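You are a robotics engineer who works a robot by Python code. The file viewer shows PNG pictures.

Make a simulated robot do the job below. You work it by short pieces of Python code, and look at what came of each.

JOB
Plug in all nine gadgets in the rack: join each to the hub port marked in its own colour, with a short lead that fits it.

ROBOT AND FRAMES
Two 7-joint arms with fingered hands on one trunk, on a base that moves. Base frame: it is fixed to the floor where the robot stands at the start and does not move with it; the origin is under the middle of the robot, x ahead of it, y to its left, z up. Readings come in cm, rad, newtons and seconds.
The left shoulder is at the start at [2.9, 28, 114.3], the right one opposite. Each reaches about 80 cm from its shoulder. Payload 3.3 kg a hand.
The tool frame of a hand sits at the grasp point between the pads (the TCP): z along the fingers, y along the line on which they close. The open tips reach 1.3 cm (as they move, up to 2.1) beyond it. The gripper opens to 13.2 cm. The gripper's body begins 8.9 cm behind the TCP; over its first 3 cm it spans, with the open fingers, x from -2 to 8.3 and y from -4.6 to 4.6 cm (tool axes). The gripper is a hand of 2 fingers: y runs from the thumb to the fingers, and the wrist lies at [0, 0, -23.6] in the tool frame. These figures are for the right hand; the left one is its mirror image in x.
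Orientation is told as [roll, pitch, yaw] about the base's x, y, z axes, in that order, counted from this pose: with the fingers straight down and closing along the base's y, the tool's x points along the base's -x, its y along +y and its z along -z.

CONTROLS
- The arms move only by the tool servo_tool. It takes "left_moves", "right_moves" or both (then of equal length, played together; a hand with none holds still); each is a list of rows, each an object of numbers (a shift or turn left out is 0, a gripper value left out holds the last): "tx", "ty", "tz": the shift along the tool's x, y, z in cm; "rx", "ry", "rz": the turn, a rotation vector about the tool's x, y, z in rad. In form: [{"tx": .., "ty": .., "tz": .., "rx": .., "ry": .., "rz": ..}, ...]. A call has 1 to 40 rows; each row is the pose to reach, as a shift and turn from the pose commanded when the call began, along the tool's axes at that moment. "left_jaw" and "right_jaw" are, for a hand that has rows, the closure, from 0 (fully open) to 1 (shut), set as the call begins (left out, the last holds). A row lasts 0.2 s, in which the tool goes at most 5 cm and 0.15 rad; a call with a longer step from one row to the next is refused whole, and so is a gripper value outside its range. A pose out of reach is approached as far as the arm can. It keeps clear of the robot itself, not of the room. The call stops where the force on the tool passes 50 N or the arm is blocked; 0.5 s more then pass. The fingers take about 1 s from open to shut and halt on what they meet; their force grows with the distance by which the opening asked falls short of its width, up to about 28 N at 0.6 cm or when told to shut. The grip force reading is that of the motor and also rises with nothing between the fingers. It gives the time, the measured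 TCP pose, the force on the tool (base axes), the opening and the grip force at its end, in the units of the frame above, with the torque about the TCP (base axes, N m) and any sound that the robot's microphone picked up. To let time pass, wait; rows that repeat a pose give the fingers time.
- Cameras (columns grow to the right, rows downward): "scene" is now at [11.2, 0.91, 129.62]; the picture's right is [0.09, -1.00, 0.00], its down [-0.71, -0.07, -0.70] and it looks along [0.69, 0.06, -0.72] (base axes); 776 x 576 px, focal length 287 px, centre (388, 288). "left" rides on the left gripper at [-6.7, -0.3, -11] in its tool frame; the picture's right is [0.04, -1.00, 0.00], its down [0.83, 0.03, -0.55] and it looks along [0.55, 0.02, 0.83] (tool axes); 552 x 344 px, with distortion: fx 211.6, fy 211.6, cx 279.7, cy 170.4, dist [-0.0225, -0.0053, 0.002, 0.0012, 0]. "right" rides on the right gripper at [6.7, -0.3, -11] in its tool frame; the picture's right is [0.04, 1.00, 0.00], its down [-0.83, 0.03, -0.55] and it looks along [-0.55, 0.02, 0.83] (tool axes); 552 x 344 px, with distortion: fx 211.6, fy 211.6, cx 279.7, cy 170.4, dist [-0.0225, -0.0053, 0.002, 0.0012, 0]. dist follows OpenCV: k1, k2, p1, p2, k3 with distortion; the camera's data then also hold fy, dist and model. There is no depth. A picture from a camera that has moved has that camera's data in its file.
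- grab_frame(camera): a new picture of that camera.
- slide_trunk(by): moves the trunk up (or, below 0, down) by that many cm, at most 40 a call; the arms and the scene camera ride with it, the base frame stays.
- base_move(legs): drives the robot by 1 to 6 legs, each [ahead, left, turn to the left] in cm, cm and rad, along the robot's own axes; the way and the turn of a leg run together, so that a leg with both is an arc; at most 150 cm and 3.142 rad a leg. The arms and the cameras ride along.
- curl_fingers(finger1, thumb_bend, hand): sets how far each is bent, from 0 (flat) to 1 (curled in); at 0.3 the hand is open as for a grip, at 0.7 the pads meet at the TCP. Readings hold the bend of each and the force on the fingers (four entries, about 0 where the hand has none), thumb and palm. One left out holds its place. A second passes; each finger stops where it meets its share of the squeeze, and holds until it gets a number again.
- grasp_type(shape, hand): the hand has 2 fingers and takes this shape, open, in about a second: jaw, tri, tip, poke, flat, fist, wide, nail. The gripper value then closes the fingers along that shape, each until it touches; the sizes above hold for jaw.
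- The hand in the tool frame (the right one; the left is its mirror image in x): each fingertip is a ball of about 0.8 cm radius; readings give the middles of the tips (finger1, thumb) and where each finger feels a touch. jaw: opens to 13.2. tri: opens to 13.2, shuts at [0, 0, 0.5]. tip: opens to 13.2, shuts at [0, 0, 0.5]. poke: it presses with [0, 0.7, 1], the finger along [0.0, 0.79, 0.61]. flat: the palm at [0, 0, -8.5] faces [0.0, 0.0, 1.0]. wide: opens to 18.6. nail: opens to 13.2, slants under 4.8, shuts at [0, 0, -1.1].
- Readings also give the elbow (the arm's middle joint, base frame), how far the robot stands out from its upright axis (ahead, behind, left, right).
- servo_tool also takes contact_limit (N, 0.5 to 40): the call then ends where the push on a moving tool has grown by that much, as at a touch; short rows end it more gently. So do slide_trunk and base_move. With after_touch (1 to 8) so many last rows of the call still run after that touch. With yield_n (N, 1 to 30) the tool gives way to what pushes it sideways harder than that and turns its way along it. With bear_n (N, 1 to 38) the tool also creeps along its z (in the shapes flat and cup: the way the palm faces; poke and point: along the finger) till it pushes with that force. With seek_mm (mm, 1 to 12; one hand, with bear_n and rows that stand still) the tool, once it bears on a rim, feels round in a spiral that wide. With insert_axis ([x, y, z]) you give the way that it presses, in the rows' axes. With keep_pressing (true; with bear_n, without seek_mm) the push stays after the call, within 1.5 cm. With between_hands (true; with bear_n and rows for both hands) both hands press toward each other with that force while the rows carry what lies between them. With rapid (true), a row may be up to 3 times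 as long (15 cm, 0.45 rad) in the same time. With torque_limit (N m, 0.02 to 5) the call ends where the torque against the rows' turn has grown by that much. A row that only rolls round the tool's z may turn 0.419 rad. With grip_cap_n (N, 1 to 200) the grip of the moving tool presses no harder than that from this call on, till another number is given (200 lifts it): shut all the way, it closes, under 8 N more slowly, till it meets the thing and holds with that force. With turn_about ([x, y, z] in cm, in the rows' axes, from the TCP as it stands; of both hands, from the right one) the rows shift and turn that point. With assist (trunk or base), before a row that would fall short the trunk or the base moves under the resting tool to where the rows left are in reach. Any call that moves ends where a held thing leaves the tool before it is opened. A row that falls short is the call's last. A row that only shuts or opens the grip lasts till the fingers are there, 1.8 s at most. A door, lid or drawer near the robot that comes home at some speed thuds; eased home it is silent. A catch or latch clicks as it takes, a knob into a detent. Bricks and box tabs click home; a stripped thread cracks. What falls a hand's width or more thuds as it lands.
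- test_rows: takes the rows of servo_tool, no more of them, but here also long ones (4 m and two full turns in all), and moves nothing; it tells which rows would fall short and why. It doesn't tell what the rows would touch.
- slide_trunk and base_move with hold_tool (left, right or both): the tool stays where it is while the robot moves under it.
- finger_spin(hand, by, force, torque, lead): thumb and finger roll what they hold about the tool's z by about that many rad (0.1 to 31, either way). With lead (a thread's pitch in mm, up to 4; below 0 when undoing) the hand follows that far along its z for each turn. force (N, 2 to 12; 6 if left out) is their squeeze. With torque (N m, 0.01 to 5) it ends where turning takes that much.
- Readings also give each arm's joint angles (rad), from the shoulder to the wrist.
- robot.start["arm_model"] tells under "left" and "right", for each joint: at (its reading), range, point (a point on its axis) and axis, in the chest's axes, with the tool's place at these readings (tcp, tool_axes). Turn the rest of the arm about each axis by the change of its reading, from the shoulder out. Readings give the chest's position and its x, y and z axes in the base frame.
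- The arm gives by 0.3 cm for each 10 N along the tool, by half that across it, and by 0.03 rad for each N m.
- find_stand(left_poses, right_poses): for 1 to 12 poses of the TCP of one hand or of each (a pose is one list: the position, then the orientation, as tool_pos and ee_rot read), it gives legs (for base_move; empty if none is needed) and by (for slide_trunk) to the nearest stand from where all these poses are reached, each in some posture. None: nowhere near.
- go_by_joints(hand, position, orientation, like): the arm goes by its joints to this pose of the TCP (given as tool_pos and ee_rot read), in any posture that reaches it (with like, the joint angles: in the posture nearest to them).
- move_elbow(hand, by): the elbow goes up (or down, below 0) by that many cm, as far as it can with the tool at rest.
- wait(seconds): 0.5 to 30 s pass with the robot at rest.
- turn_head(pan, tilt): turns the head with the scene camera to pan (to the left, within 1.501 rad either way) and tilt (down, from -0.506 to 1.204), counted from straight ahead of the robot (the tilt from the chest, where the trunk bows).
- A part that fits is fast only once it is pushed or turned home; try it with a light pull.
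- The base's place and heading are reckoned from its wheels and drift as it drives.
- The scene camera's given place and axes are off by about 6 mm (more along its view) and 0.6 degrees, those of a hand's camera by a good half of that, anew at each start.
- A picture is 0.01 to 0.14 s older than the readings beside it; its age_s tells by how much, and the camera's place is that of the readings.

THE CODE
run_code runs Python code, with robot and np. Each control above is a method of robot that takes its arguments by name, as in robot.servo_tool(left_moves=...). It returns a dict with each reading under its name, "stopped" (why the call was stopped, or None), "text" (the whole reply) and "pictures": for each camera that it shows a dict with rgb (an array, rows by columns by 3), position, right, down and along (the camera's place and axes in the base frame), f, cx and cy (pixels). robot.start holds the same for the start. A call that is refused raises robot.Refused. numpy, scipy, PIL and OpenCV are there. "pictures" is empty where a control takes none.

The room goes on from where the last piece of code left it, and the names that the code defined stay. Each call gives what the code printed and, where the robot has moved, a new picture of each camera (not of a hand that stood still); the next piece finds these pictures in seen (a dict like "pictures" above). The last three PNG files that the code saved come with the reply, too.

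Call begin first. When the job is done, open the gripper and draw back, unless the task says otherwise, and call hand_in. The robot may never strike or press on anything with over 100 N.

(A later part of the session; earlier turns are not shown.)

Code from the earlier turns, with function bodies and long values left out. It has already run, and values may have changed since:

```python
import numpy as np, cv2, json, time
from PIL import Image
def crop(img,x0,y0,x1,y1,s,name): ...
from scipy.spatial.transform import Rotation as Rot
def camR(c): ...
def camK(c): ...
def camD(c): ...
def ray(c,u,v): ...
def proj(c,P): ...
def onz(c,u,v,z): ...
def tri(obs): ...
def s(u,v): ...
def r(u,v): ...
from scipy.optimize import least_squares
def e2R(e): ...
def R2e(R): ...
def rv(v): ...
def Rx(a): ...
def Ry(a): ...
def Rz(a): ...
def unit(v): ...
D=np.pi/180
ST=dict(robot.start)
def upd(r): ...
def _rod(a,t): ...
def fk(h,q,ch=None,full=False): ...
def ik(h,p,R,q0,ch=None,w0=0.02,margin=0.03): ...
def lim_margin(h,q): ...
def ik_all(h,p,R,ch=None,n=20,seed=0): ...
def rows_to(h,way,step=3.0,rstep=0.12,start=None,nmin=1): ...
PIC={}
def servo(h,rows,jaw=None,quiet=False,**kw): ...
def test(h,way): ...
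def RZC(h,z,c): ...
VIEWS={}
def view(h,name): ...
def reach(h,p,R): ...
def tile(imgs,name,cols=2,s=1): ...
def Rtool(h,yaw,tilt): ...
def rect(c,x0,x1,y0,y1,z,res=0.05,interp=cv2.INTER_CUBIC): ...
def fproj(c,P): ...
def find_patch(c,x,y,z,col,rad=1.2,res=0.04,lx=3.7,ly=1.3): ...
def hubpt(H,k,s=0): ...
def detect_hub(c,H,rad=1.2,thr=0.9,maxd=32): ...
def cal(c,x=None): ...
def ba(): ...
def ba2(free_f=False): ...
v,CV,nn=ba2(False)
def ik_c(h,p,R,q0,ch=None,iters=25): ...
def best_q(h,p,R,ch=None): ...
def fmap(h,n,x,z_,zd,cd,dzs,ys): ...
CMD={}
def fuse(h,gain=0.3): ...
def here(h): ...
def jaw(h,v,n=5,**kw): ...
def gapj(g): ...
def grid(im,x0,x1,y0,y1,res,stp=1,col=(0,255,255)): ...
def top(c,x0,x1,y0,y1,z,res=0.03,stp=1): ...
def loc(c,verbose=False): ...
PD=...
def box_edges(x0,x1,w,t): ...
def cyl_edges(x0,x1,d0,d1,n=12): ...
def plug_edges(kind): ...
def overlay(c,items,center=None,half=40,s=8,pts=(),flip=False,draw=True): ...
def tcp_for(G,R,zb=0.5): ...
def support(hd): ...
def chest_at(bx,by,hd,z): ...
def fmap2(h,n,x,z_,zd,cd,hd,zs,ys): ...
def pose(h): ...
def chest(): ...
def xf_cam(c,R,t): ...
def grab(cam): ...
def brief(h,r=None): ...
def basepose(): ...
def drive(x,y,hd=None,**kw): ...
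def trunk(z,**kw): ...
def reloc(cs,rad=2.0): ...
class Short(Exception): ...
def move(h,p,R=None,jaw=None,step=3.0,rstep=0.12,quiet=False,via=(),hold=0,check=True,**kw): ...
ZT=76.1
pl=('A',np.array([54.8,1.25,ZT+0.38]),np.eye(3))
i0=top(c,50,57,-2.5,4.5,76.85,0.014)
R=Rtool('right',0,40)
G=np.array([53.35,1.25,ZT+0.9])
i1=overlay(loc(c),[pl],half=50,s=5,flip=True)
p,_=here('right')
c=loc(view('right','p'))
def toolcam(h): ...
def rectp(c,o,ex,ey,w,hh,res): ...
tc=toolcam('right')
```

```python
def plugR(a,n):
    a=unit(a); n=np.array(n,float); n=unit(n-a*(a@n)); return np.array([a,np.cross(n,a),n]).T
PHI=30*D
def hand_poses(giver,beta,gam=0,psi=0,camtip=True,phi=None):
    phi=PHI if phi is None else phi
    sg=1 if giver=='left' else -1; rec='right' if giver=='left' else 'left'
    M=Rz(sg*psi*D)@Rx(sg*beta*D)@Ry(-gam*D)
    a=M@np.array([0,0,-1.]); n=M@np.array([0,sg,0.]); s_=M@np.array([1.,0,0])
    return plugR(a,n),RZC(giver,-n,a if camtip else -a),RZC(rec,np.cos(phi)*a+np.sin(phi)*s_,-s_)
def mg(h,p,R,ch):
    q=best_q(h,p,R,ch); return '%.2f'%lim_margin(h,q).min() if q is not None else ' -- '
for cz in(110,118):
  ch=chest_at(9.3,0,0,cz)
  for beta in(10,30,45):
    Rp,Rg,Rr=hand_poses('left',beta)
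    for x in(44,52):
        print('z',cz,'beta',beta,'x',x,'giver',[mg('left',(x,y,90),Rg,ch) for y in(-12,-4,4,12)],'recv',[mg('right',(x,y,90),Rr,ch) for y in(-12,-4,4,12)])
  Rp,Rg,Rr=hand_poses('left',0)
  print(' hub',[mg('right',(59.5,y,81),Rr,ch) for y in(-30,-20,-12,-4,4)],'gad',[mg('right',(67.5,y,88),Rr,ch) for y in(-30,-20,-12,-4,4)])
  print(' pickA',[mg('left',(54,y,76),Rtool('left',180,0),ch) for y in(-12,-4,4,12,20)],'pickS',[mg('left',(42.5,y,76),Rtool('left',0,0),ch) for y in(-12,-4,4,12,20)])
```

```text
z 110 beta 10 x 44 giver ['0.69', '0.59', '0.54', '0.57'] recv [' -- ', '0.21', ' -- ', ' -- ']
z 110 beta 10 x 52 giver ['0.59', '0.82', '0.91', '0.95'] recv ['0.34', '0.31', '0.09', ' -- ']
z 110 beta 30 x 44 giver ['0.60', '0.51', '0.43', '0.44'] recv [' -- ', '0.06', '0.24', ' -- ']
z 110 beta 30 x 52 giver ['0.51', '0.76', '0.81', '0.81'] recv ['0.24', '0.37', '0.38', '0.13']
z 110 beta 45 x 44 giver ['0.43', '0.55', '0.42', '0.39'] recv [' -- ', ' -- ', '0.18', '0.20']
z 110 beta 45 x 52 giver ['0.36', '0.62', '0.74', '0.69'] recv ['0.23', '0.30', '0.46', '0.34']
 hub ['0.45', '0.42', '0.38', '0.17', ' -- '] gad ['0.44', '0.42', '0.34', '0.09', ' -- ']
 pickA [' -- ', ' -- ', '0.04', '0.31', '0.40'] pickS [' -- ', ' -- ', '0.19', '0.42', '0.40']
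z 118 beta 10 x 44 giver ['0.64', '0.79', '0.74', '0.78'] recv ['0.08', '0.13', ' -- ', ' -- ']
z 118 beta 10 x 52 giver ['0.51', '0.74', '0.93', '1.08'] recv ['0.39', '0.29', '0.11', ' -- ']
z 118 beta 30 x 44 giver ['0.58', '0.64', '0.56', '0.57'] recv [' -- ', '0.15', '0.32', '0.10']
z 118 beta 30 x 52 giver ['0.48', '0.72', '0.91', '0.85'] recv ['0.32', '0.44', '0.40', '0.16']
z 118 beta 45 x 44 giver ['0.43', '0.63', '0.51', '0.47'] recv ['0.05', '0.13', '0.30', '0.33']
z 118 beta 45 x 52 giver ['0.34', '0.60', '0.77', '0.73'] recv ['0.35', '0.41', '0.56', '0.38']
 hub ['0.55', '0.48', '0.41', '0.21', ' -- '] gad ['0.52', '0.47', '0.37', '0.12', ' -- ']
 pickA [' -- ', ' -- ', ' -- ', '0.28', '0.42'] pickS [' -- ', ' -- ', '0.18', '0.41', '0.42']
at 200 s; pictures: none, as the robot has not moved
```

```python
from scipy.ndimage import map_coordinates
from scipy.spatial import ConvexHull
def rbox_pts(x0,x1,w,t,r):
    dirs=np.array([[a,b,c] for a in(0,1) for b in(0,1) for c in(0,1) if a+b+c],float); dirs/=np.linalg.norm(dirs,axis=1)[:,None]
    return np.array([np.array([(x0+r if sx<0 else x1-r),sy*(w/2-r),sz*(t/2-r)])+r*d*[sx,sy,sz] for sx in(-1,1) for sy in(-1,1) for sz in(-1,1) for d in dirs])
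def cone_pts(st):
    a=np.linspace(0,2*np.pi,20,endpoint=False); return np.array([[x,d/2*np.cos(t),d/2*np.sin(t)] for x,d in st for t in a])
def plug_parts(kind):
    d=PD[kind]
    if kind=='B':
        P=[cone_pts([(-d['L'],d['W']-0.3),(-d['L']+0.15,d['W']),(-0.15,d['W']),(0,d['W']-0.3)]),cone_pts([(0,d['w']),(d['l']-0.1,d['w']),(d['l'],d['w']-0.15)])]
    else: P=[rbox_pts(-d['L'],0,d['W'],d['T'],0.1),rbox_pts(0,d['l'],d['w'],d['t'],0.03)]
    return P+[cone_pts([(-d['L']-0.75,0.42),(-d['L'],0.55)])]
def finger_spheres(h,tool=None):
    p,R=tool or pose(h); S=[]; nail=ST[h+'_shape']=='nail'
    for t in ST[h+'_fingertips']:
        sg=np.sign(t[1]); b=np.array([0,t[1],t[2]])
        if abs(t[1])>3.3: J=[b,np.array([0,t[1]+sg*0.4,-1.7]),np.array([0,t[1]*0.5+sg*3,-4.3])]
        elif nail: J=[b,np.array([0,t[1]+sg*2.1,-2.0]),np.array([0,t[1]+sg*3.8,-4.8])]
        else: J=[b,np.array([0,t[1]+sg*1.35,-1.35]),np.array([0,t[1]+sg*3.4,-3.9])]
        J.append(np.array([0,sg*2.4,-9]))
        for i in range(3):
            for u in np.linspace(0,1,6): S.append((*(p+R@(J[i]+(J[i+1]-J[i])*u)),0.85+0.13*(i+u)))
    return np.array(S)
def view(h,name=None,wait=0.5):
    if wait: upd(robot.wait(seconds=wait))
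    c=dict(grab(h)); c['tool']=pose(h); c['hand']=h
    c['occ']=np.r_[finger_spheres('left'),finger_spheres('right')]
    if name: VIEWS[name]=c
    return c
def sil(c,kind,p,R,ds=1.3):
    parts=plug_parts(kind); H=[]; out=[]; o=np.array(c['position'])
    for Q in parts:
        uv=fproj(c,Q@R.T+p)
        if not np.all(np.abs(uv)<3000): return []
        hl=ConvexHull(uv); H.append((Q[hl.vertices],uv[hl.vertices],hl.equations))
    ca=(R.T@(o-p))[0]
    for k,(Q,uv,eq) in enumerate(H):
        seg=np.linalg.norm(np.roll(uv,-1,0)-uv,axis=1); cum=np.r_[0,np.cumsum(seg)]
        for s_ in np.arange(ds/2,cum[-1],ds):
            i=np.searchsorted(cum,s_)-1; j=(i+1)%len(Q); u=(s_-cum[i])/seg[i]
            q=Q[i]+(Q[j]-Q[i])*u; w=uv[i]+(uv[j]-uv[i])*u; t=(uv[j]-uv[i])/seg[i]; nrm=np.array([t[1],-t[0]])
            ins=[m for m in range(3) if m!=k and (H[m][2]@np.r_[w,1]).max()<0.7]
            if ins and not(k==0 and ins==[1] and ca<0): continue
            if k==2 and q[0]<-PD[kind]['L']-0.7: continue
            if 'occ' in c:
                P=p+R@q; L=np.linalg.norm(P-o); d=(P-o)/L; S=c['occ']; al=(S[:,:3]-o)@d
                if np.any((np.linalg.norm(S[:,:3]-o-al[:,None]*d,axis=1)<S[:,3]+0.08)&(al<L+0.5)&(al>2)): continue
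            out.append((k,q,w,nrm))
    return out
def fit_plug(cs,kind,p,R,white=True,sp=(0.3,0.3,0.3),sr=(0.15,0.15,0.15),rng=(5,3,2,1.5),tipw=0.7,verbose=True,offs=0.0):
    """sp, sr: prior spreads in the plug's own axes; offs: free shift allowed for each further view"""
    p0,R0_=np.array(p,float),R.copy(); nv=len(cs); v=np.zeros(6+3*nv)
    G=[cv2.GaussianBlur(c['rgb'].astype(np.float32),(0,0),0.5) for c in cs]
    mk=lambda v:(p0+R0_@v[:3],R0_@rv(v[3:6]))
    for rg in rng:
        p,R=mk(v); data=[]
        for i,(c,g) in enumerate(zip(cs,G)):
            S=sil(c,kind,p+v[6+3*i:9+3*i],R)
            if len(S)<5: continue
            K=np.array([a[0] for a in S]);Q=np.array([a[1] for a in S]);W=np.array([a[2] for a in S]);N=np.array([a[3] for a in S])
            ts=np.arange(-rg-0.5,rg+0.51,0.25); X=W[:,None,:]+ts[None,:,None]*N[:,None,:]
            I=np.stack([map_coordinates(g[...,ch],[X[...,1],X[...,0]],order=1,mode='nearest') for ch in range(3)],-1)
            dI=I[:,4:]-I[:,:-4]; tt=ts[2:-2]; mag=np.linalg.norm(dI,axis=-1)
            pol=(-dI[...,2]*0.6-dI[...,1]*0.4) if white else (dI[...,0]*0.6+dI[...,1]*0.4)
            sc=np.where((K!=1)[:,None],np.maximum(pol,0)*1.7,mag)*np.exp(-0.5*(tt/(rg*1.3))**2)
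            j=sc.argmax(1); s0=sc.max(1); wt=np.minimum(s0/35,1)*np.where(K==1,tipw,1)*(s0>7)*((j>0)&(j<len(tt)-1))
            data.append((i,c,Q,W+tt[j][:,None]*N,N,wt))
        def res(v):
            p,R=mk(v); o=[((fproj(c,Q@R.T+p+v[6+3*i:9+3*i])-T)*N).sum(1)*wt/0.7 for i,c,Q,T,N,wt in data]
            return np.concatenate(o+[v[:3]/np.array(sp),v[3:6]/np.array(sr),v[6:9]/1e-4,v[9:]/max(offs,1e-4)])
        nd=sum(len(d[2]) for d in data)
        def rho(z):
            r_=np.zeros((3,len(z))); r_[0],r_[1]=z,1; t=1+z[:nd]; r_[0,:nd],r_[1,:nd],r_[2,:nd]=np.log(t),1/t,-1/t**2; return r_
        s_=least_squares(res,v,loss=rho,x_scale='jac',max_nfev=30); v=s_.x
    p,R=mk(v)
    if verbose: print('fit',kind,'p',p,'a',R[:,0],'n',R[:,2],'d',v[:6],'pts',[int((d[5]>0).sum()) for d in data],'rms',round(float(np.sqrt(np.mean(s_.fun[:nd]**2))*0.7),2),'offs',v[9:] if offs else '')
    FIT['offs']=v[6:].reshape(-1,3)
    return p,R
FIT={}
def show(c,kind,p,R,half=40,s=6,flip=True,pts=(),center=None):
    cen=p-R[:,0]*0.8 if center is None else center
    im=np.ascontiguousarray(overlay(c,[(kind,p,R)],center=cen,half=half,s=s,draw=False,pts=pts)); uv=fproj(c,cen)[0]
    for k,q,w,n_ in sil(c,kind,p,R,1.6): cv2.circle(im,tuple(int(x) for x in((w-uv+half)*s*16)),18,(255,0,0),-1,cv2.LINE_AA,4)
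    return im[::-1,::-1] if flip else im
def flatR(yaw): return Rz(yaw*D)
ZT=76.05
c=loc(view('right'))
move('right',(43.6,-2.5,81),Rtool('right',37,0),jaw=gapj(1.8),step=3)
c2=loc(view('right'))
pb,Rb=fit_plug([c2,c],'B',(43.35,-2.75,ZT+0.5),flatR(217),white=False,offs=0.1)
tile([show(c2,'B',pb,Rb),show(c,'B',pb,Rb),top(c2,40,48,-6,3,76.3,0.0167)],'a.png',3)
```

```text
right pos [43.66 -2.57 81.3 ] rot [-0.004 -0.002  0.649] F [0.5, 0.0, 0.2] gap 1.75 grip 0.1 q [ 1.65  0.49 -2.16  2.04 -1.04 -0.2   1.35] | stop: None
fit B p [43.418 -2.825 77.011] a [-0.777 -0.622 -0.095] n [-0.073 -0.061  0.995] d [-0.009  0.101  0.461 -0.003  0.095  0.029] pts [71, 101] rms 0.34 offs [-0.152  0.151  0.023]
at 203 s; pictures: scene, right, a.png
```

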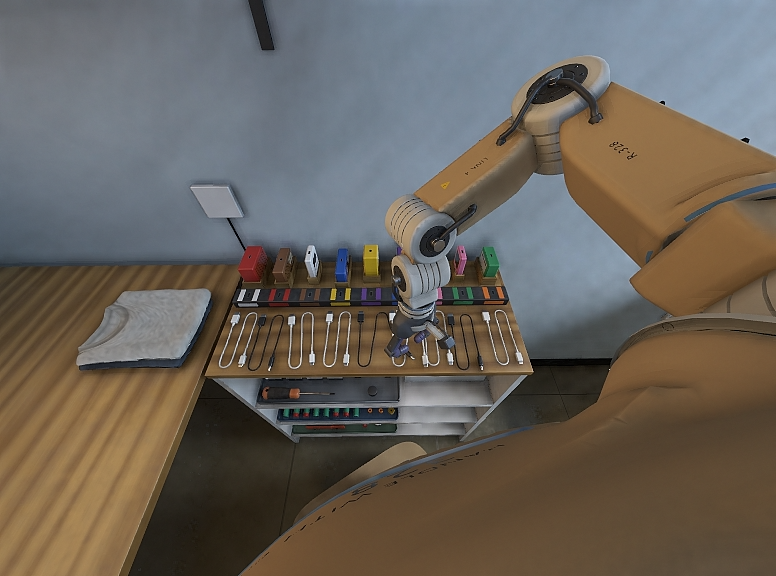

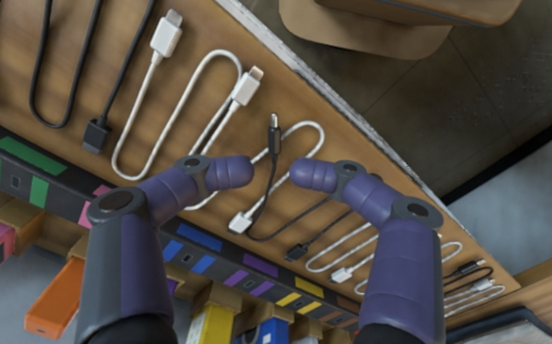

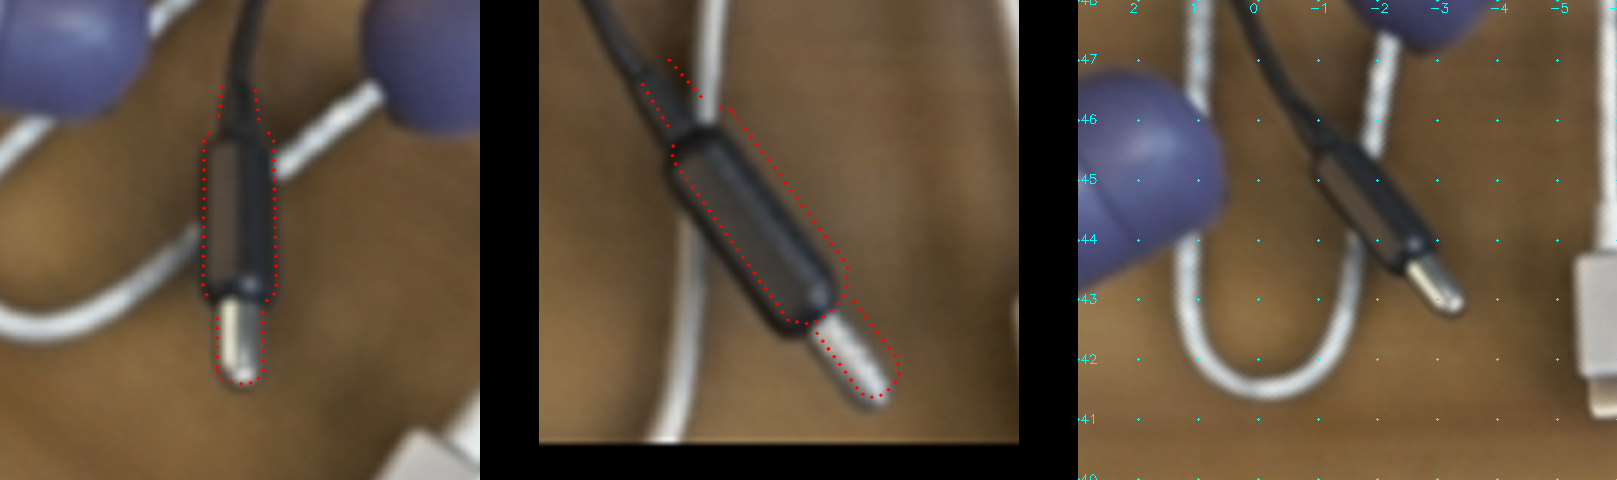

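```python
def edge_bias(cs,kind,p,R,white):
    """mean outward edge offset (cm) per part and direction"""
    acc={}
    for i,c in enumerate(cs):
        pp=p+FIT['offs'][i]; g=cv2.GaussianBlur(c['rgb'].astype(np.float32),(0,0),0.5)
        for k,q,w,n_ in sil(c,kind,pp,R):
            ts=np.arange(-2.5,2.51,0.25); X=w+ts[:,None]*n_
            I=np.stack([map_coordinates(g[...,ch],[X[:,1],X[:,0]],order=1,mode='nearest') for ch in range(3)],-1); m=np.linalg.norm(I[4:]-I[:-4],axis=1)
            if m.max()<20: continue
            off=ts[2:-2][m.argmax()]; P=pp+R@q; J=np.array([(fproj(c,P+R[:,a]*0.1)[0]-w)@n_/0.1 for a in range(3)]); a=np.abs(J).argmax()
            if abs(J[a])>0.85*np.linalg.norm(J): acc.setdefault((k,'xyz'[a]+('+' if J[a]>0 else '-')),[]).append(off/abs(J[a]))
    print({k:(round(float(np.median(v_)),3),len(v_)) for k,v_ in sorted(acc.items())})
for kind,p,yaw,vs,wh in [('A',(54.7,-22.1,ZT+0.38),0,['t1','t0','side1','lead0'],True),('C',(42.1,-26.95,ZT+0.32),180,['t1','t0','side1','side2','lead0'],True),('B',(41.1,-18.0,ZT+0.45),178,['lead0','lead1','side2','side1'],False)]:
    cs=[CV[n] for n in vs]
    p,R=fit_plug(cs,kind,p,flatR(yaw),wh,offs=0.06,sr=(0.02,0.02,0.1)); edge_bias(cs,kind,p,R,wh)
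```

```text
fit A p [ 54.867 -21.878  76.321] a [1.    0.011 0.005] n [-0.005  0.005  1.   ] d [ 0.167  0.222 -0.109 -0.005 -0.005  0.011] pts [146, 112, 121, 67] rms 0.29 offs [ 0.016 -0.008  0.004  0.011 -0.001  0.018  0.016 -0.016  0.02 ]
{(0, 'x+'): (0.016, 24), (0, 'x-'): (0.039, 22), (0, 'y+'): (-0.016, 62), (0, 'y-'): (-0.014, 72), (0, 'z+'): (0.0, 38), (0, 'z-'): (-0.014, 28), (1, 'y+'): (0.019, 7), (1, 'y-'): (-0.072, 16), (1, 'z+'): (-0.114, 11), (2, 'y+'): (0.009, 14), (2, 'y-'): (0.015, 16), (2, 'z+'): (0.015, 5), (2, 'z-'): (0.014, 7)}
fit C p [ 42.098 -26.913  76.535] a [-1.     0.003 -0.002] n [-0.002  0.004  1.   ] d [ 0.002 -0.037  0.165  0.004  0.002 -0.003] pts [159, 109, 181, 180, 83] rms 0.32 offs [ 0.044 -0.     0.029  0.092 -0.143 -0.178  0.082 -0.11  -0.082 -0.004  0.067 -0.002]
{(0, 'x+'): (0.008, 61), (0, 'x-'): (0.0, 35), (0, 'y+'): (0.012, 81), (0, 'y-'): (0.013, 75), (0, 'z+'): (0.0, 74), (0, 'z-'): (0.004, 2), (1, 'x+'): (-0.078, 36), (1, 'y+'): (0.0, 21), (1, 'y-'): (0.0, 20), (1, 'z+'): (-0.017, 21), (2, 'y+'): (0.013, 25), (2, 'y-'): (0.028, 25), (2, 'z+'): (0.009, 26), (2, 'z-'): (0.009, 15)}
fit B p [ 41.039 -17.922  76.368] a [-1.     0.029 -0.005] n [-0.005  0.005  1.   ] d [ 0.063 -0.076 -0.132  0.005  0.005  0.006] pts [83, 77, 82, 81] rms 0.39 offs [-0.01   0.014 -0.013 -0.013  0.033  0.035 -0.06  -0.005 -0.018]
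{(0, 'x+'): (0.0, 10), (0, 'y+'): (-0.132, 45), (0, 'y-'): (0.019, 2), (0, 'z+'): (-0.019, 40), (0, 'z-'): (0.0, 40), (1, 'x+'): (-0.02, 12), (1, 'y+'): (-0.044, 20), (1, 'y-'): (-0.122, 20), (1, 'z+'): (0.038, 14), (1, 'z-'): (-0.058, 15), (2, 'y+'): (-0.159, 9), (2, 'y-'): (-0.01, 12), (2, 'z+'): (0.153, 12), (2, 'z-'): (-0.037, 12)}
at 203 s; pictures: none, as the robot has not moved
```

```python
PD['B'].update(W=0.86,T=0.86,L=2.25,l=0.93,w=0.52); PD['C'].update(l=0.6); PD['A'].update(L=2.14)
ZTOUCH=75.72
pb,Rb=fit_plug([c2],'B',(43.6,-2.7,ZT+0.5),flatR(218)@Ry(0.1),white=False,sp=(0.3,0.3,0.05),sr=(0.1,0.05,0.1))
Gp=pb-0.8*Rb[:,0]; a=Rb[:,0]*[1,1,0]; R=RZC('right',(0,0,-1),a)
move('right',(Gp[0],Gp[1],77.2),R,step=1.5,jaw=gapj(1.5),hold=2)
c=loc(view('right')); i1=show(c,'B',pb,Rb)
move('right',(Gp[0],Gp[1],ZTOUCH+0.32),R,step=0.15,contact_limit=1.5)
c=loc(view('right')); i2=show(c,'B',pb,Rb)
jaw('right',1.0,n=6,grip_cap_n=5)
p,_=here('right'); move('right',p+[0,0,2.5],R,step=0.6)
c=loc(view('right')); i3=show(c,'B',pb+[0,0,2.5],Rb); print(ST['right_finger forces'])
tile([i1,i2,i3],'a.png',3)
```

```text
fit B p [43.56  -2.766 76.554] a [-0.764 -0.636 -0.113] n [-0.097 -0.06   0.994] d [0.071 0.027 0.011 0.013 0.013 0.031] pts [70] rms 0.45 offs 
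right pos [44.27 -2.23 77.24] rot [-0.003  0.006  0.688] F [0.1, 0.9, -0.4] gap 1.45 grip 0.0 q [ 1.54  0.46 -2.19  1.9  -0.97 -0.23  1.21] | stop: None
right pos [44.12 -2.31 76.12] rot [0.003 0.002 0.697] F [0.6, -0.8, -0.3] gap 1.45 grip 0.0 q [ 1.51  0.46 -2.2   1.88 -0.95 -0.25  1.18] | stop: None
right pos [44.12 -2.32 76.11] rot [0.003 0.002 0.697] F [-0.6, -0.3, -0.5] gap 0.5 grip 5.0 q [ 1.51  0.46 -2.2   1.88 -0.95 -0.25  1.18] | stop: None
right pos [44.17 -2.15 78.48] rot [0.003 0.002 0.697] F [0.1, -1.2, 0.0] gap 0.5 grip 5.0 q [ 1.57  0.48 -2.17  1.94 -1.   -0.23  1.22] | stop: None
[4.3, 0.0, 0.0, 0.0, 4.2, 0.0]
at 212 s; pictures: scene, right, a.png
```

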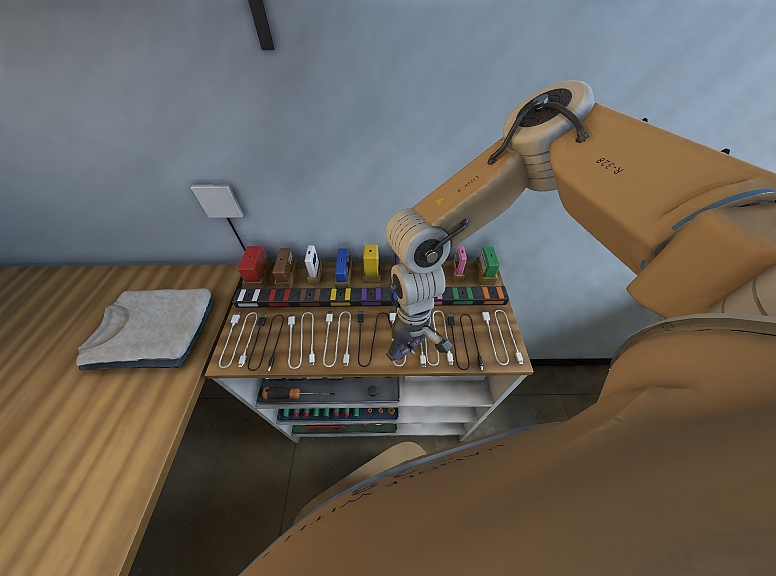

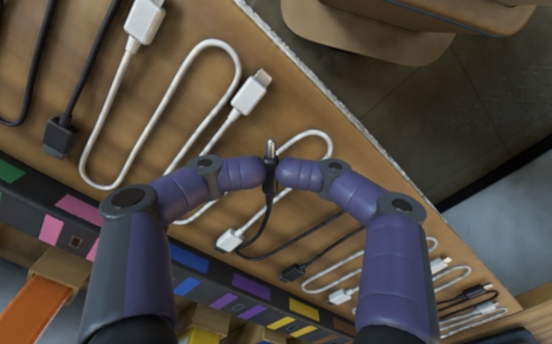

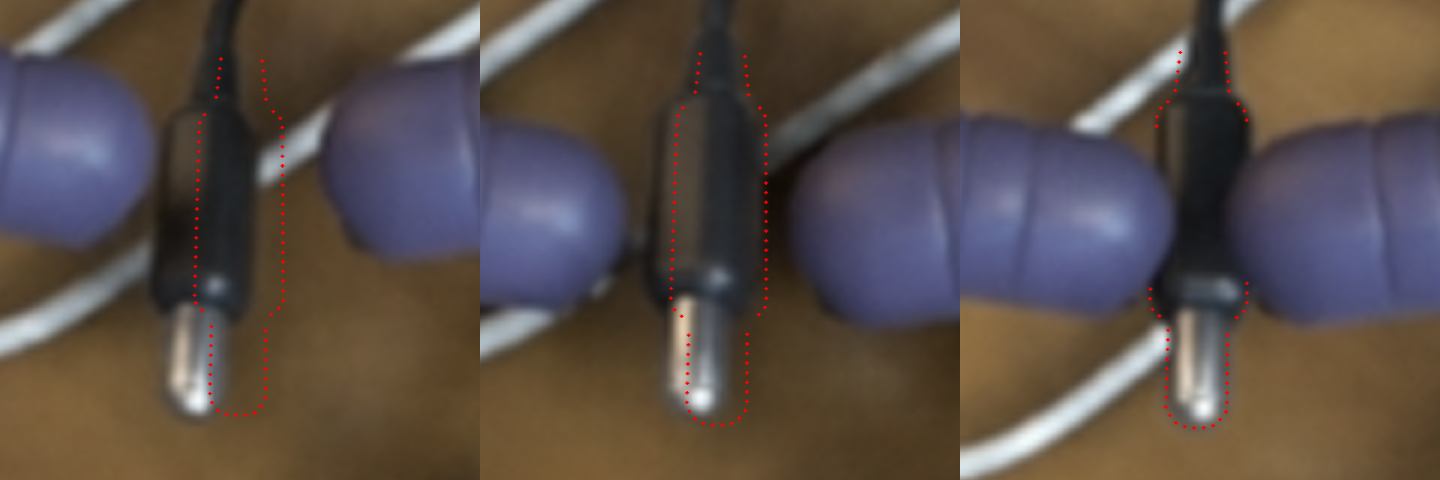

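```python
R=Rtool('right',0,0)
move('right',(47,7,88),R,step=1.2,via=[((44.5,2,82),Rtool('right',20,0))])
c=grab('scene'); crop(c['rgb'],300,250,480,390,5,'a.png')
c=view('right'); crop(c['rgb'],150,40,400,260,4,'b.png')
```

```text
right pos [47.01  6.98 87.9 ] rot [-0.004 -0.001 -0.003] F [0.6, -0.6, 0.1] gap 0.49 grip 4.9 q [ 1.72  0.29 -1.94  1.7  -1.23  0.08  1.93] | stop: None
at 215 s; pictures: scene, right, a.png, b.png
```

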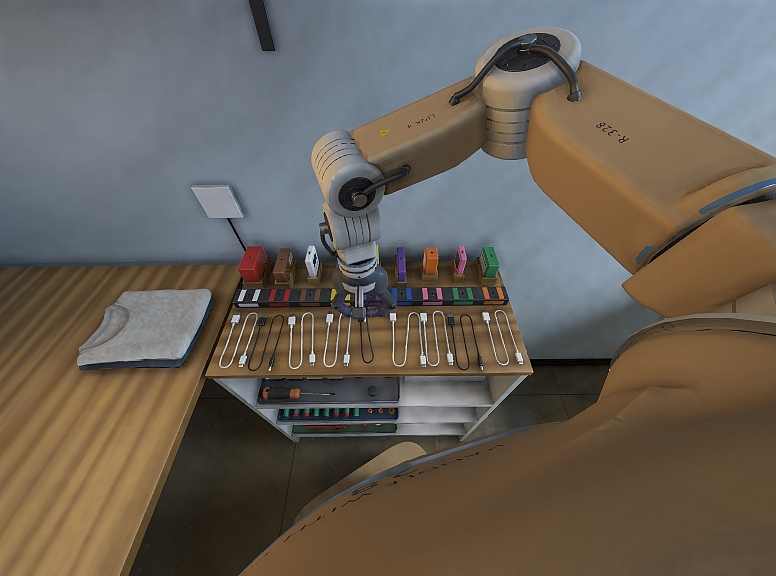

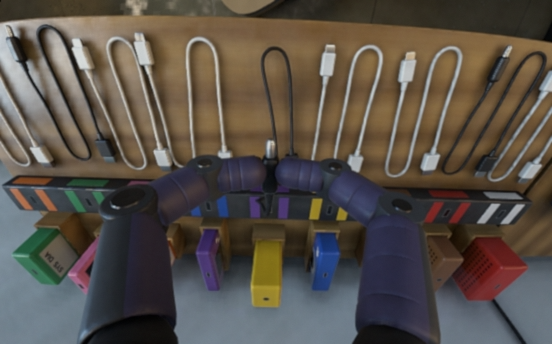

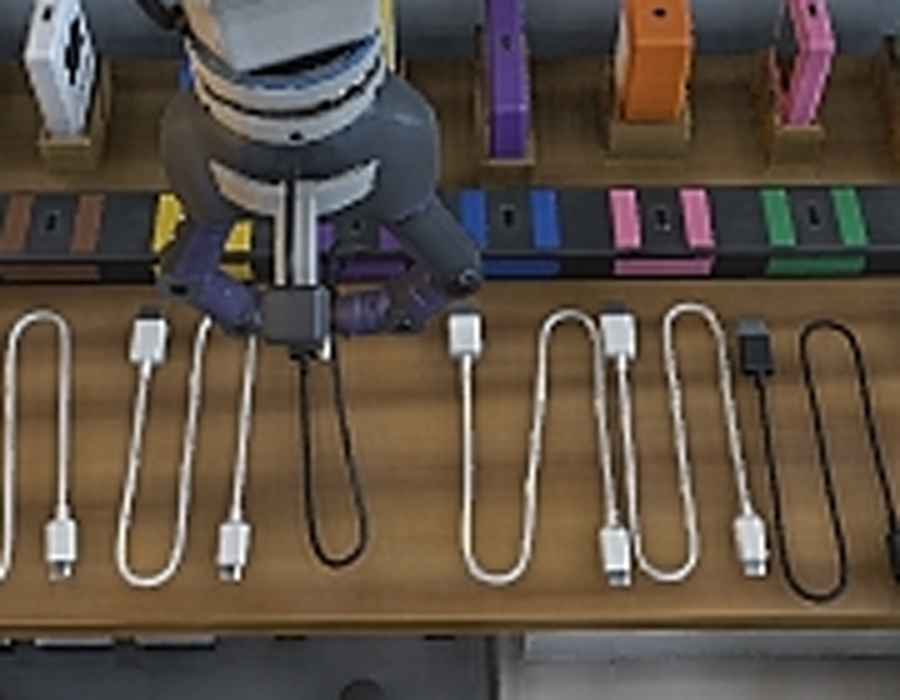

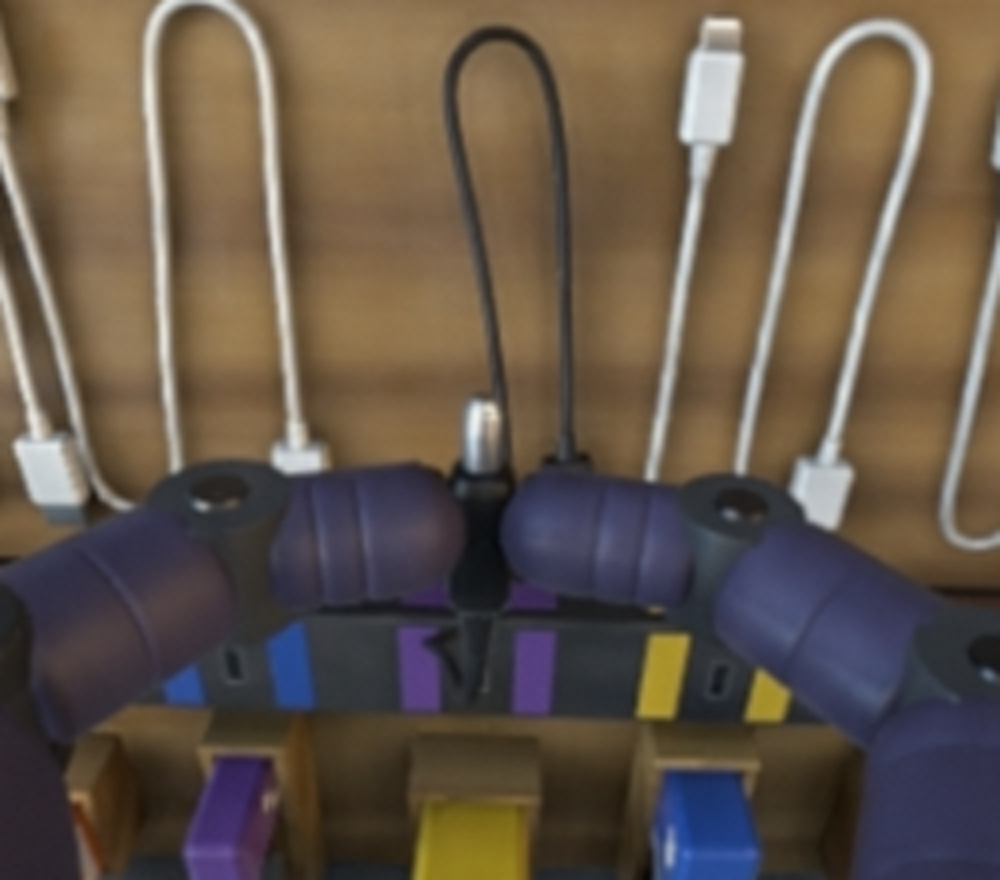

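```python
move('right',(43.3,4.0,77.0),R,step=1.0,via=[((46,5.5,84),R),((44,4.5,80),R)])
move('right',(43.3,4.0,ZTOUCH+0.15),R,step=0.2,contact_limit=1.5)
jaw('right',gapj(1.7),n=4)
move('right',(46,3,86),R,step=2,via=[((43.3,4,79),R)])
c=loc(view('right')); Image.fromarray(top(c,39,57,-12,14,76.4,0.025)).save('a.png')
```

```text
right pos [43.24  4.12 76.87] rot [-0.001 -0.002 -0.   ] F [0.2, 0.0, -0.4] gap 0.49 grip 4.9 q [ 1.48  0.29 -2.07  1.72 -1.05 -0.19  1.94] | stop: None
right pos [43.31  3.88 75.98] rot [-0.001 -0.002 -0.   ] F [0.6, 0.2, -0.5] gap 0.49 grip 5.4 q [ 1.45  0.28 -2.08  1.7  -1.03 -0.2   1.91] | stop: None
right pos [43.3   3.85 75.86] rot [-0.001 -0.002 -0.   ] F [0.1, -0.2, -0.2] gap 1.7 grip 0.1 q [ 1.45  0.29 -2.08  1.69 -1.03 -0.2   1.91] | stop: None
right pos [45.85  2.89 86.06] rot [ 0.001 -0.002 -0.002] F [0.0, 0.5, -0.5] gap 1.7 grip 0.0 q [ 1.72  0.41 -1.99  1.9  -1.18 -0.01  1.98] | stop: None
at 225 s; pictures: scene, right, a.png
```

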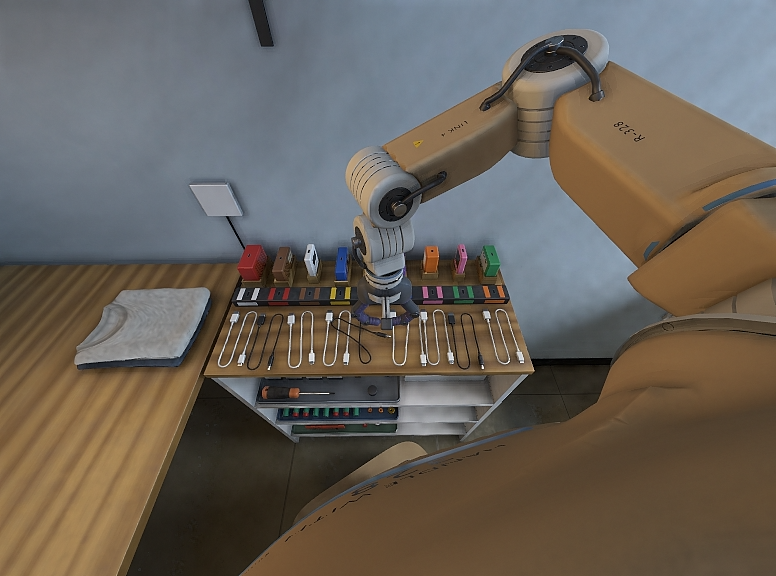

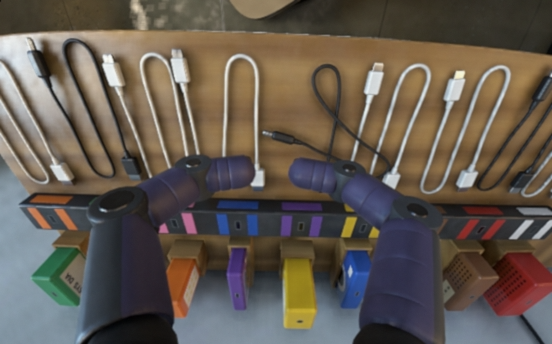

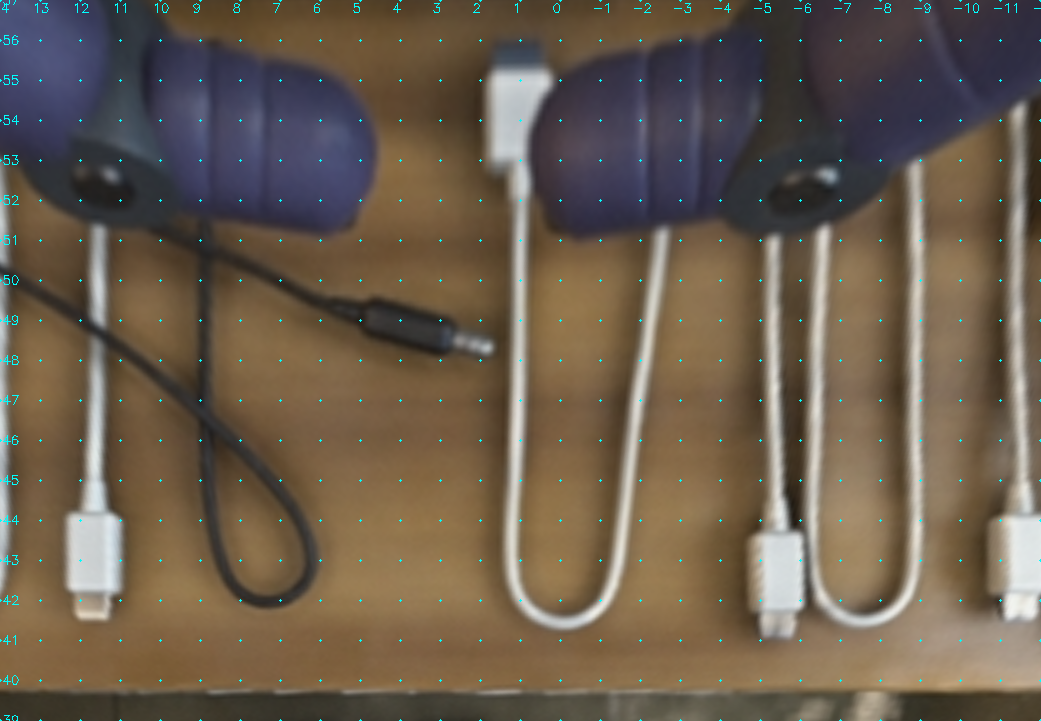

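```python
move('right',(42,-8,98),Rtool('right',30,10),step=4)
upd(robot.grasp_type(shape='jaw',hand='right'))
drive(5.8,-9,0); drive(9.3,-9,0)
upd(robot.turn_head(pan=0.1,tilt=0.9))
trunk(114)
upd(robot.grasp_type(shape='nail',hand='left'))
brief('left');brief('right')
for yaw in(0,180,-179):
    print(yaw,best_q('left',(54.3,1.2,76),Rtool('left',yaw,0)))
for beta in (30,45):
    Rp,Rg,Rr=hand_poses('left',beta); print(best_q('left',(52,-6,90),Rg),best_q('right',(52,-6,90),Rr))
    Rp,Rg,Rr=hand_poses('left',beta,camtip=False); print(best_q('left',(52,-6,90),Rg))
```

```text
Traceback (most recent call last):
  File "code46", line 2, in <module>
    move('right',(42,-8,98),Rtool('right',30,10),step=4)
    ~~~~^^^^^^^^^^^^^^^^^^^^^^^^^^^^^^^^^^^^^^^^^^^^^^^^
  File "code31", line 9, in move
    if not t.startswith('every row'): raise Short(t)
                                      ^^^^^^^^^^^^^^
Short: right hand would fall short: row 5 (row 5: joint 3, 4 at its end (1 is at the shoulder); short by 3.3 cm and 0.105 rad; the last pose is in reach with the trunk moved by -15.0 cm; with assist the robot looks for a place from which the rows are in reach)
right fingertips at the last pose, as now bent (base frame): [[41.1, -6.7, 99.1], [42.7, -9.6, 99.2]]
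at 225 s; pictures: scene
```

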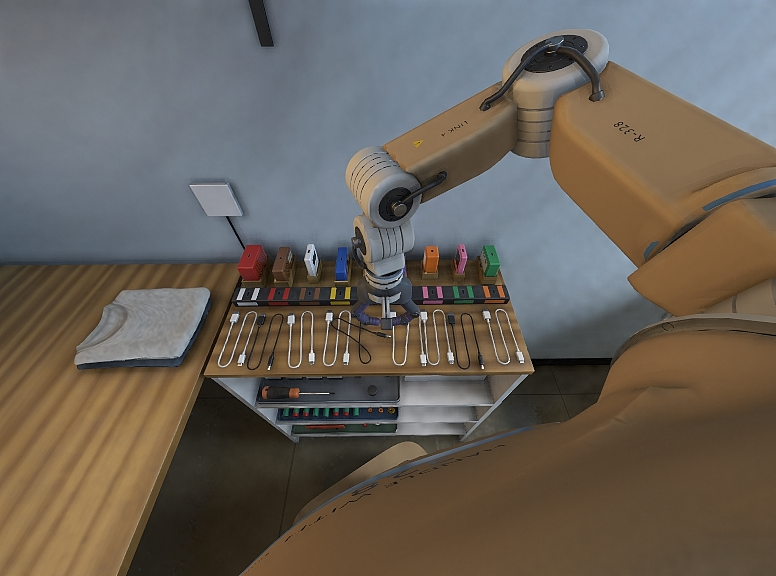

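```python
move('right',(51,0,100),Rtool('right',30,5),step=4)
upd(robot.grasp_type(shape='jaw',hand='right'))
drive(5.8,-9,0); drive(9.3,-9,0)
upd(robot.turn_head(pan=0.1,tilt=0.9))
trunk(115)
upd(robot.grasp_type(shape='nail',hand='left'))
brief('left');brief('right')
for yaw in(0,180):
    print(yaw,best_q('left',(54.3,1.2,76),Rtool('left',yaw,0)))
for beta in (30,45):
    Rp,Rg,Rr=hand_poses('left',beta); print(best_q('left',(52,-6,90),Rg),best_q('right',(52,-6,90),Rr))
    Rp,Rg,Rr=hand_poses('left',beta,camtip=False); print(best_q('left',(52,-6,90),Rg))
```

```text
right pos [50.98  0.05 99.9 ] rot [ 0.003 -0.089  0.525] F [-0.5, -0.7, -0.1] gap 1.7 grip 0.0 q [ 2.15  0.58 -1.99  2.   -1.26  0.29  1.38] | stop: None
base [ 6.434 -9.413  0.015] None
base [ 8.925 -8.836 -0.   ] None
chest [ 10.135  -8.653 115.025] None
left pos [ 41.58  22.98 100.92] rot [-0.001  0.171  2.793] F [-0.1, -0.2, 0.9] gap 13.17 grip 0.1 q [ 2.46  0.98 -1.89  2.3  -1.46  0.46  0.96] | stop: None
right pos [ 47.14 -33.06  93.24] rot [ 0.001 -0.09   0.002] F [1.4, -0.4, 0.0] gap 13.11 grip 0.1 q [ 2.01  0.61 -1.75  2.   -1.46  0.22  1.37] | stop: None
0 [ 1.618 -0.064 -2.079  1.023 -1.129  0.264  1.15 ]
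180 [ 1.622 -0.065 -2.088  1.027 -1.122  0.269 -1.986]
[ 1.364  0.636 -1.543  1.602 -0.58   0.401 -0.517] [ 1.75   0.151 -1.786  1.914 -0.938 -0.545  1.791]
[ 1.187  0.597 -1.218  1.562 -0.853  0.326  2.487]
[ 1.61   0.522 -1.704  1.624 -0.709  0.317 -0.346] [ 1.37   0.405 -1.526  2.001 -0.726 -0.687  1.387]
[ 1.395  0.501 -1.33   1.571 -1.023  0.206  2.642]
at 240 s; pictures: scene, right, left
```

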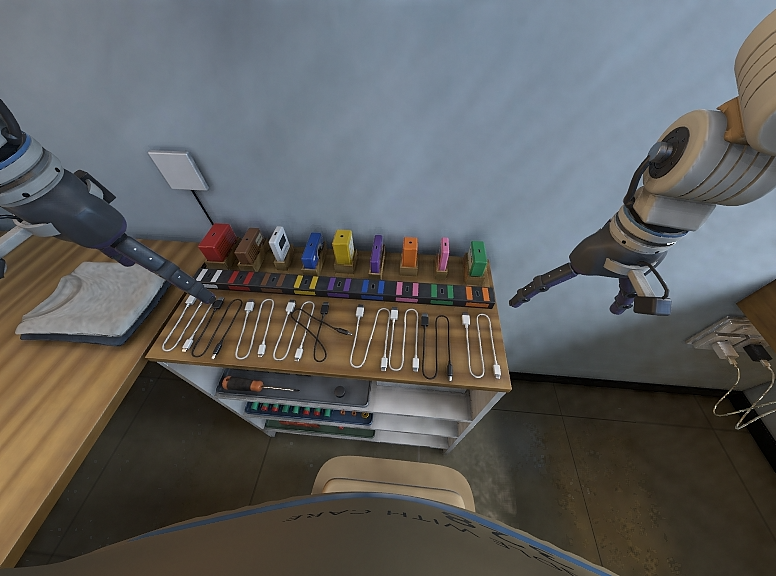

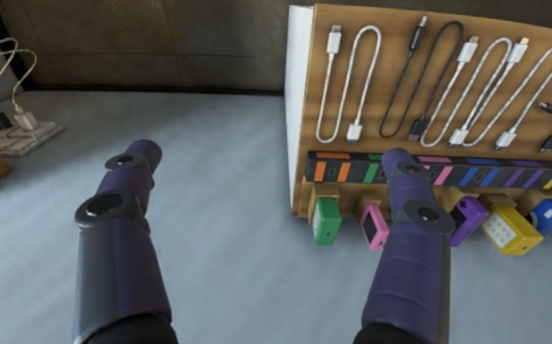

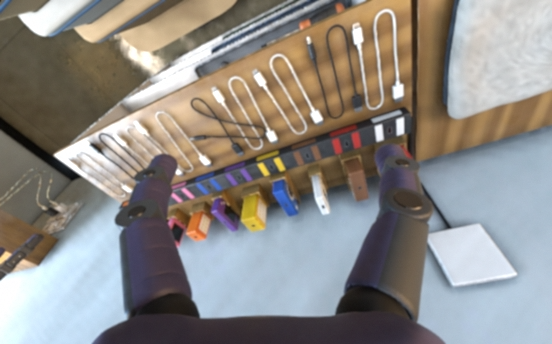

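```python
def basepose():
    cp,cR=chest(); a=np.arctan2(cR[1,0],cR[0,0]); off=1.3-(cp[2]-114.5)*0.05
    return np.array([cp[0]-off*np.cos(a),cp[1]-off*np.sin(a),a])
cs=[view('right')]
move('left',(55,15,92),Rtool('left',-20,10),step=4,jaw=gapj(2.1),quiet=True); cs.append(view('left'))
move('left',(55,6,88),Rtool('left',-90,0),step=4,quiet=True); cs.append(view('left'))
reloc(cs); print(basepose())
Rg=Rtool('left',180,0)
move('left',(54.3,1.2,79.5),Rg,via=[((54.3,2,86),Rg)],step=2)
c=loc(view('left'),True)
pp,Rp=fit_plug([c],'A',(54.7,1.2,ZT+0.375),flatR(0),sp=(0.3,0.3,0.03),sr=(0.02,0.02,0.15))
tile([show(c,'A',pp,Rp,flip=False),top(c,50,57,-3,5,76.4,0.0146)],'a.png',2)
```

```text
reloc [3, 14, 3] [-0.08   0.063  0.024  0.004 -0.     0.   ] rms 0.28
reloc [3, 14, 3] [-0.002  0.001  0.005 -0.    -0.     0.   ] rms 0.27
[ 8.853 -9.049 -0.001]
left pos [54.09  1.34 79.53] rot [0.008 0.001 0.001] F [-0.5, -0.3, -0.7] gap 1.96 grip 0.0 q [ 1.81 -0.07 -2.25  1.22 -0.98  0.41 -1.79] | stop: None
loc 6 [-0.109 -0.015  0.009  0.     0.    -0.002]
fit A p [54.837  1.071 76.422] a [1.    0.011 0.019] n [-0.019 -0.008  1.   ] d [ 0.137 -0.129 -0.003  0.008 -0.019  0.011] pts [90] rms 0.35 offs
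at 251 s; pictures: scene, left, a.png
```

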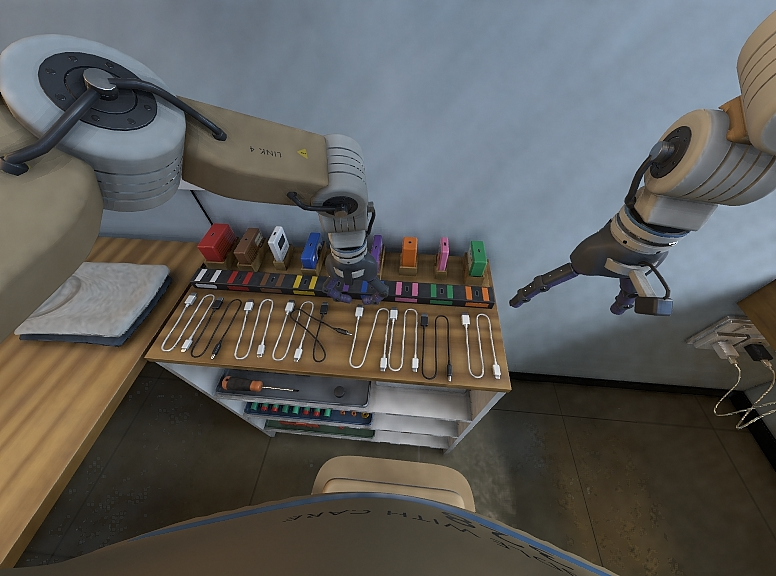

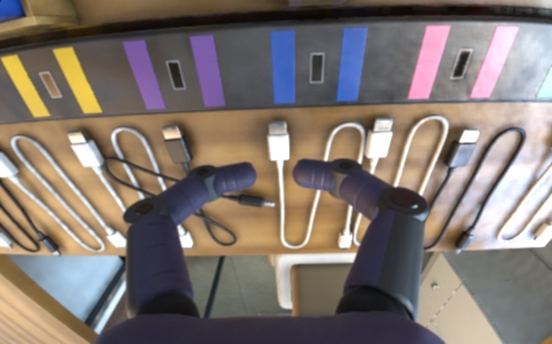

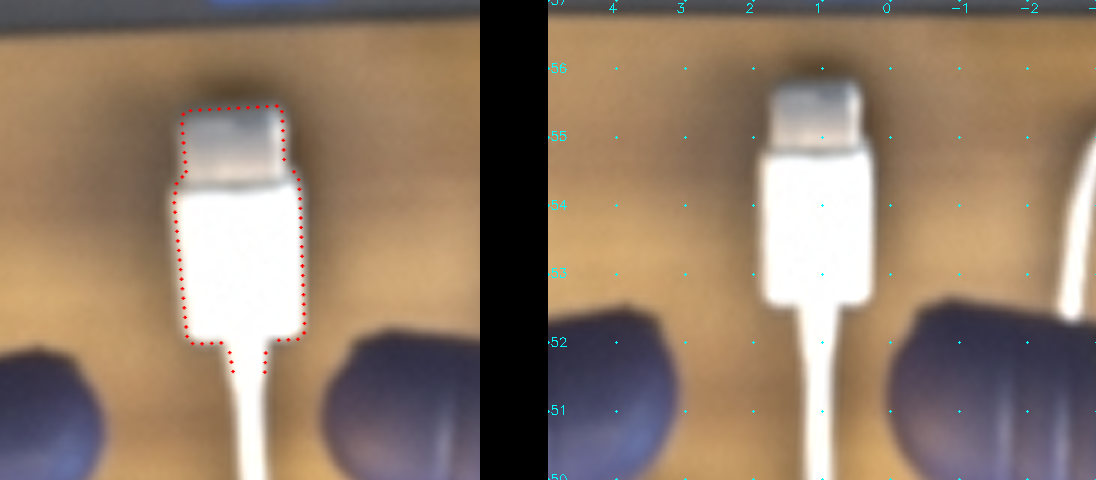

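```python
def TC(h):
    sg=1 if h=='right' else -1
    c=dict(position=np.array([sg*6.73,-0.3,-11.1]),hand=h); c['right'],c['down'],c['along']=Rot.from_euler('xyz',[-0.5857,0.0,sg*1.5305]).as_matrix().T
    c=cal(c); return c['position'],camR(c)
def toolof(c):
    t,Q=TC(c['hand']); R=camR(c)@Q.T; return np.array(c['position'])-R@t,R
FG={'g':0.3}
def fuse(h):
    p,R=pose(h)
    if h in CMD and np.linalg.norm(CMD[h][0]-p)<0.6:
        pc,Rc=CMD[h]; w=Rot.from_matrix(Rc.T@R).as_rotvec()
        if np.linalg.norm(w)<0.03: CMD[h]=(pc+FG['g']*(p-pc),Rc@rv(FG['g']*w)); return
    CMD[h]=(p,R)
def look(h,name=None,sync=True,verbose=False,wait=0.5):
    c=loc(view(h,name,wait),verbose); c['T']=toolof(c)
    c['occ']=np.r_[finger_spheres(h,c['T']),finger_spheres('left' if h=='right' else 'right')]
    if sync: CMD[h]=c['T']
    return c
def fine(h,*a,**k):
    FG['g']=0
    try: return move(h,*a,**k)
    finally: FG['g']=0.3
def rel(T,p,R): return T[1].T@(p-T[0]),T[1].T@R
def absol(T,p,R): return T[0]+T[1]@p,T[1]@R
HELD={}
BACK={'A':0.45,'C':0.38,'B':0.5}
def pinch(h,kind,p,R,white,h0=0.08,cap=5,sp=(0.2,0.2,0.03),sr=(0.02,0.02,0.1),lift=2.0,back=None,camtip=True):
    back=BACK[kind] if back is None else back
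    def tgt(p,R):
        a=R[:,0]*[1,1,0]; G=p-back*R[:,0]; return G,RZC(h,(0,0,-1),a if camtip else -a)
    G,Rg=tgt(p,R); g0=PD[kind]['W']+0.55
    fine(h,(G[0],G[1],ZTOUCH+1.3),Rg,step=1.2,jaw=gapj(g0),hold=2,quiet=True)
    c=look(h); p,R=fit_plug([c],kind,p,R,white,sp=sp,sr=sr); i1=show(c,kind,p,R,flip=False,s=5)
    G,Rg=tgt(p,R)
    fine(h,(G[0],G[1],ZTOUCH+h0),Rg,via=[((G[0],G[1],ZTOUCH+0.9),Rg)],step=0.15,contact_limit=1.5)
    c=look(h); i2=show(c,kind,p,R,flip=False,s=5)
    jaw(h,1.0,n=6,grip_cap_n=cap,quiet=True)
    T=here(h); pr=rel(T,p,R)
    fine(h,T[0]+[0,0,lift],None,step=0.6)
    c=look(h); p,R=absol(c['T'],*pr); p,R=fit_plug([c],kind,p,R,white,sp=(0.15,0.1,0.1),sr=(0.1,0.1,0.1))
    HELD[h]=(kind,*rel(c['T'],p,R),white); print('held',HELD[h][1],ST[h+'_finger forces'])
    tile([i1,i2,show(c,kind,p,R,flip=False,s=5)],'a.png',3)
pinch('left','A',pp,Rp,True)
```

```text
fit A p [54.862  1.081 76.416] a [1.    0.009 0.023] n [-0.023 -0.001  1.   ] d [ 0.024  0.01  -0.007 -0.008 -0.005 -0.002] pts [98] rms 0.3 offs 
left pos [54.58  1.05 75.78] rot [0.    0.007 0.011] F [0.8, 0.3, 0.8] gap 1.97 grip 0.0 q [ 1.67 -0.1  -2.22  1.05 -1.01  0.36 -1.89] | stop: None
left pos [54.62  1.14 77.67] rot [0.002 0.005 0.013] F [0.5, -0.1, -0.4] gap 1.2 grip 4.9 q [ 1.72 -0.08 -2.19  1.1  -1.04  0.37 -1.88] | stop: None
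fit A p [54.812  1.036 78.342] a [0.997 0.006 0.077] n [-0.077 -0.027  0.997] d [-0.019 -0.026  0.008  0.024 -0.055 -0.004] pts [67] rms 0.32 offs 
held [-0.361 -0.069 -0.69 ] [3.9, 0.0, 0.0, 0.0, 3.9, 0.1]
at 259 s; pictures: scene, left, a.png
```

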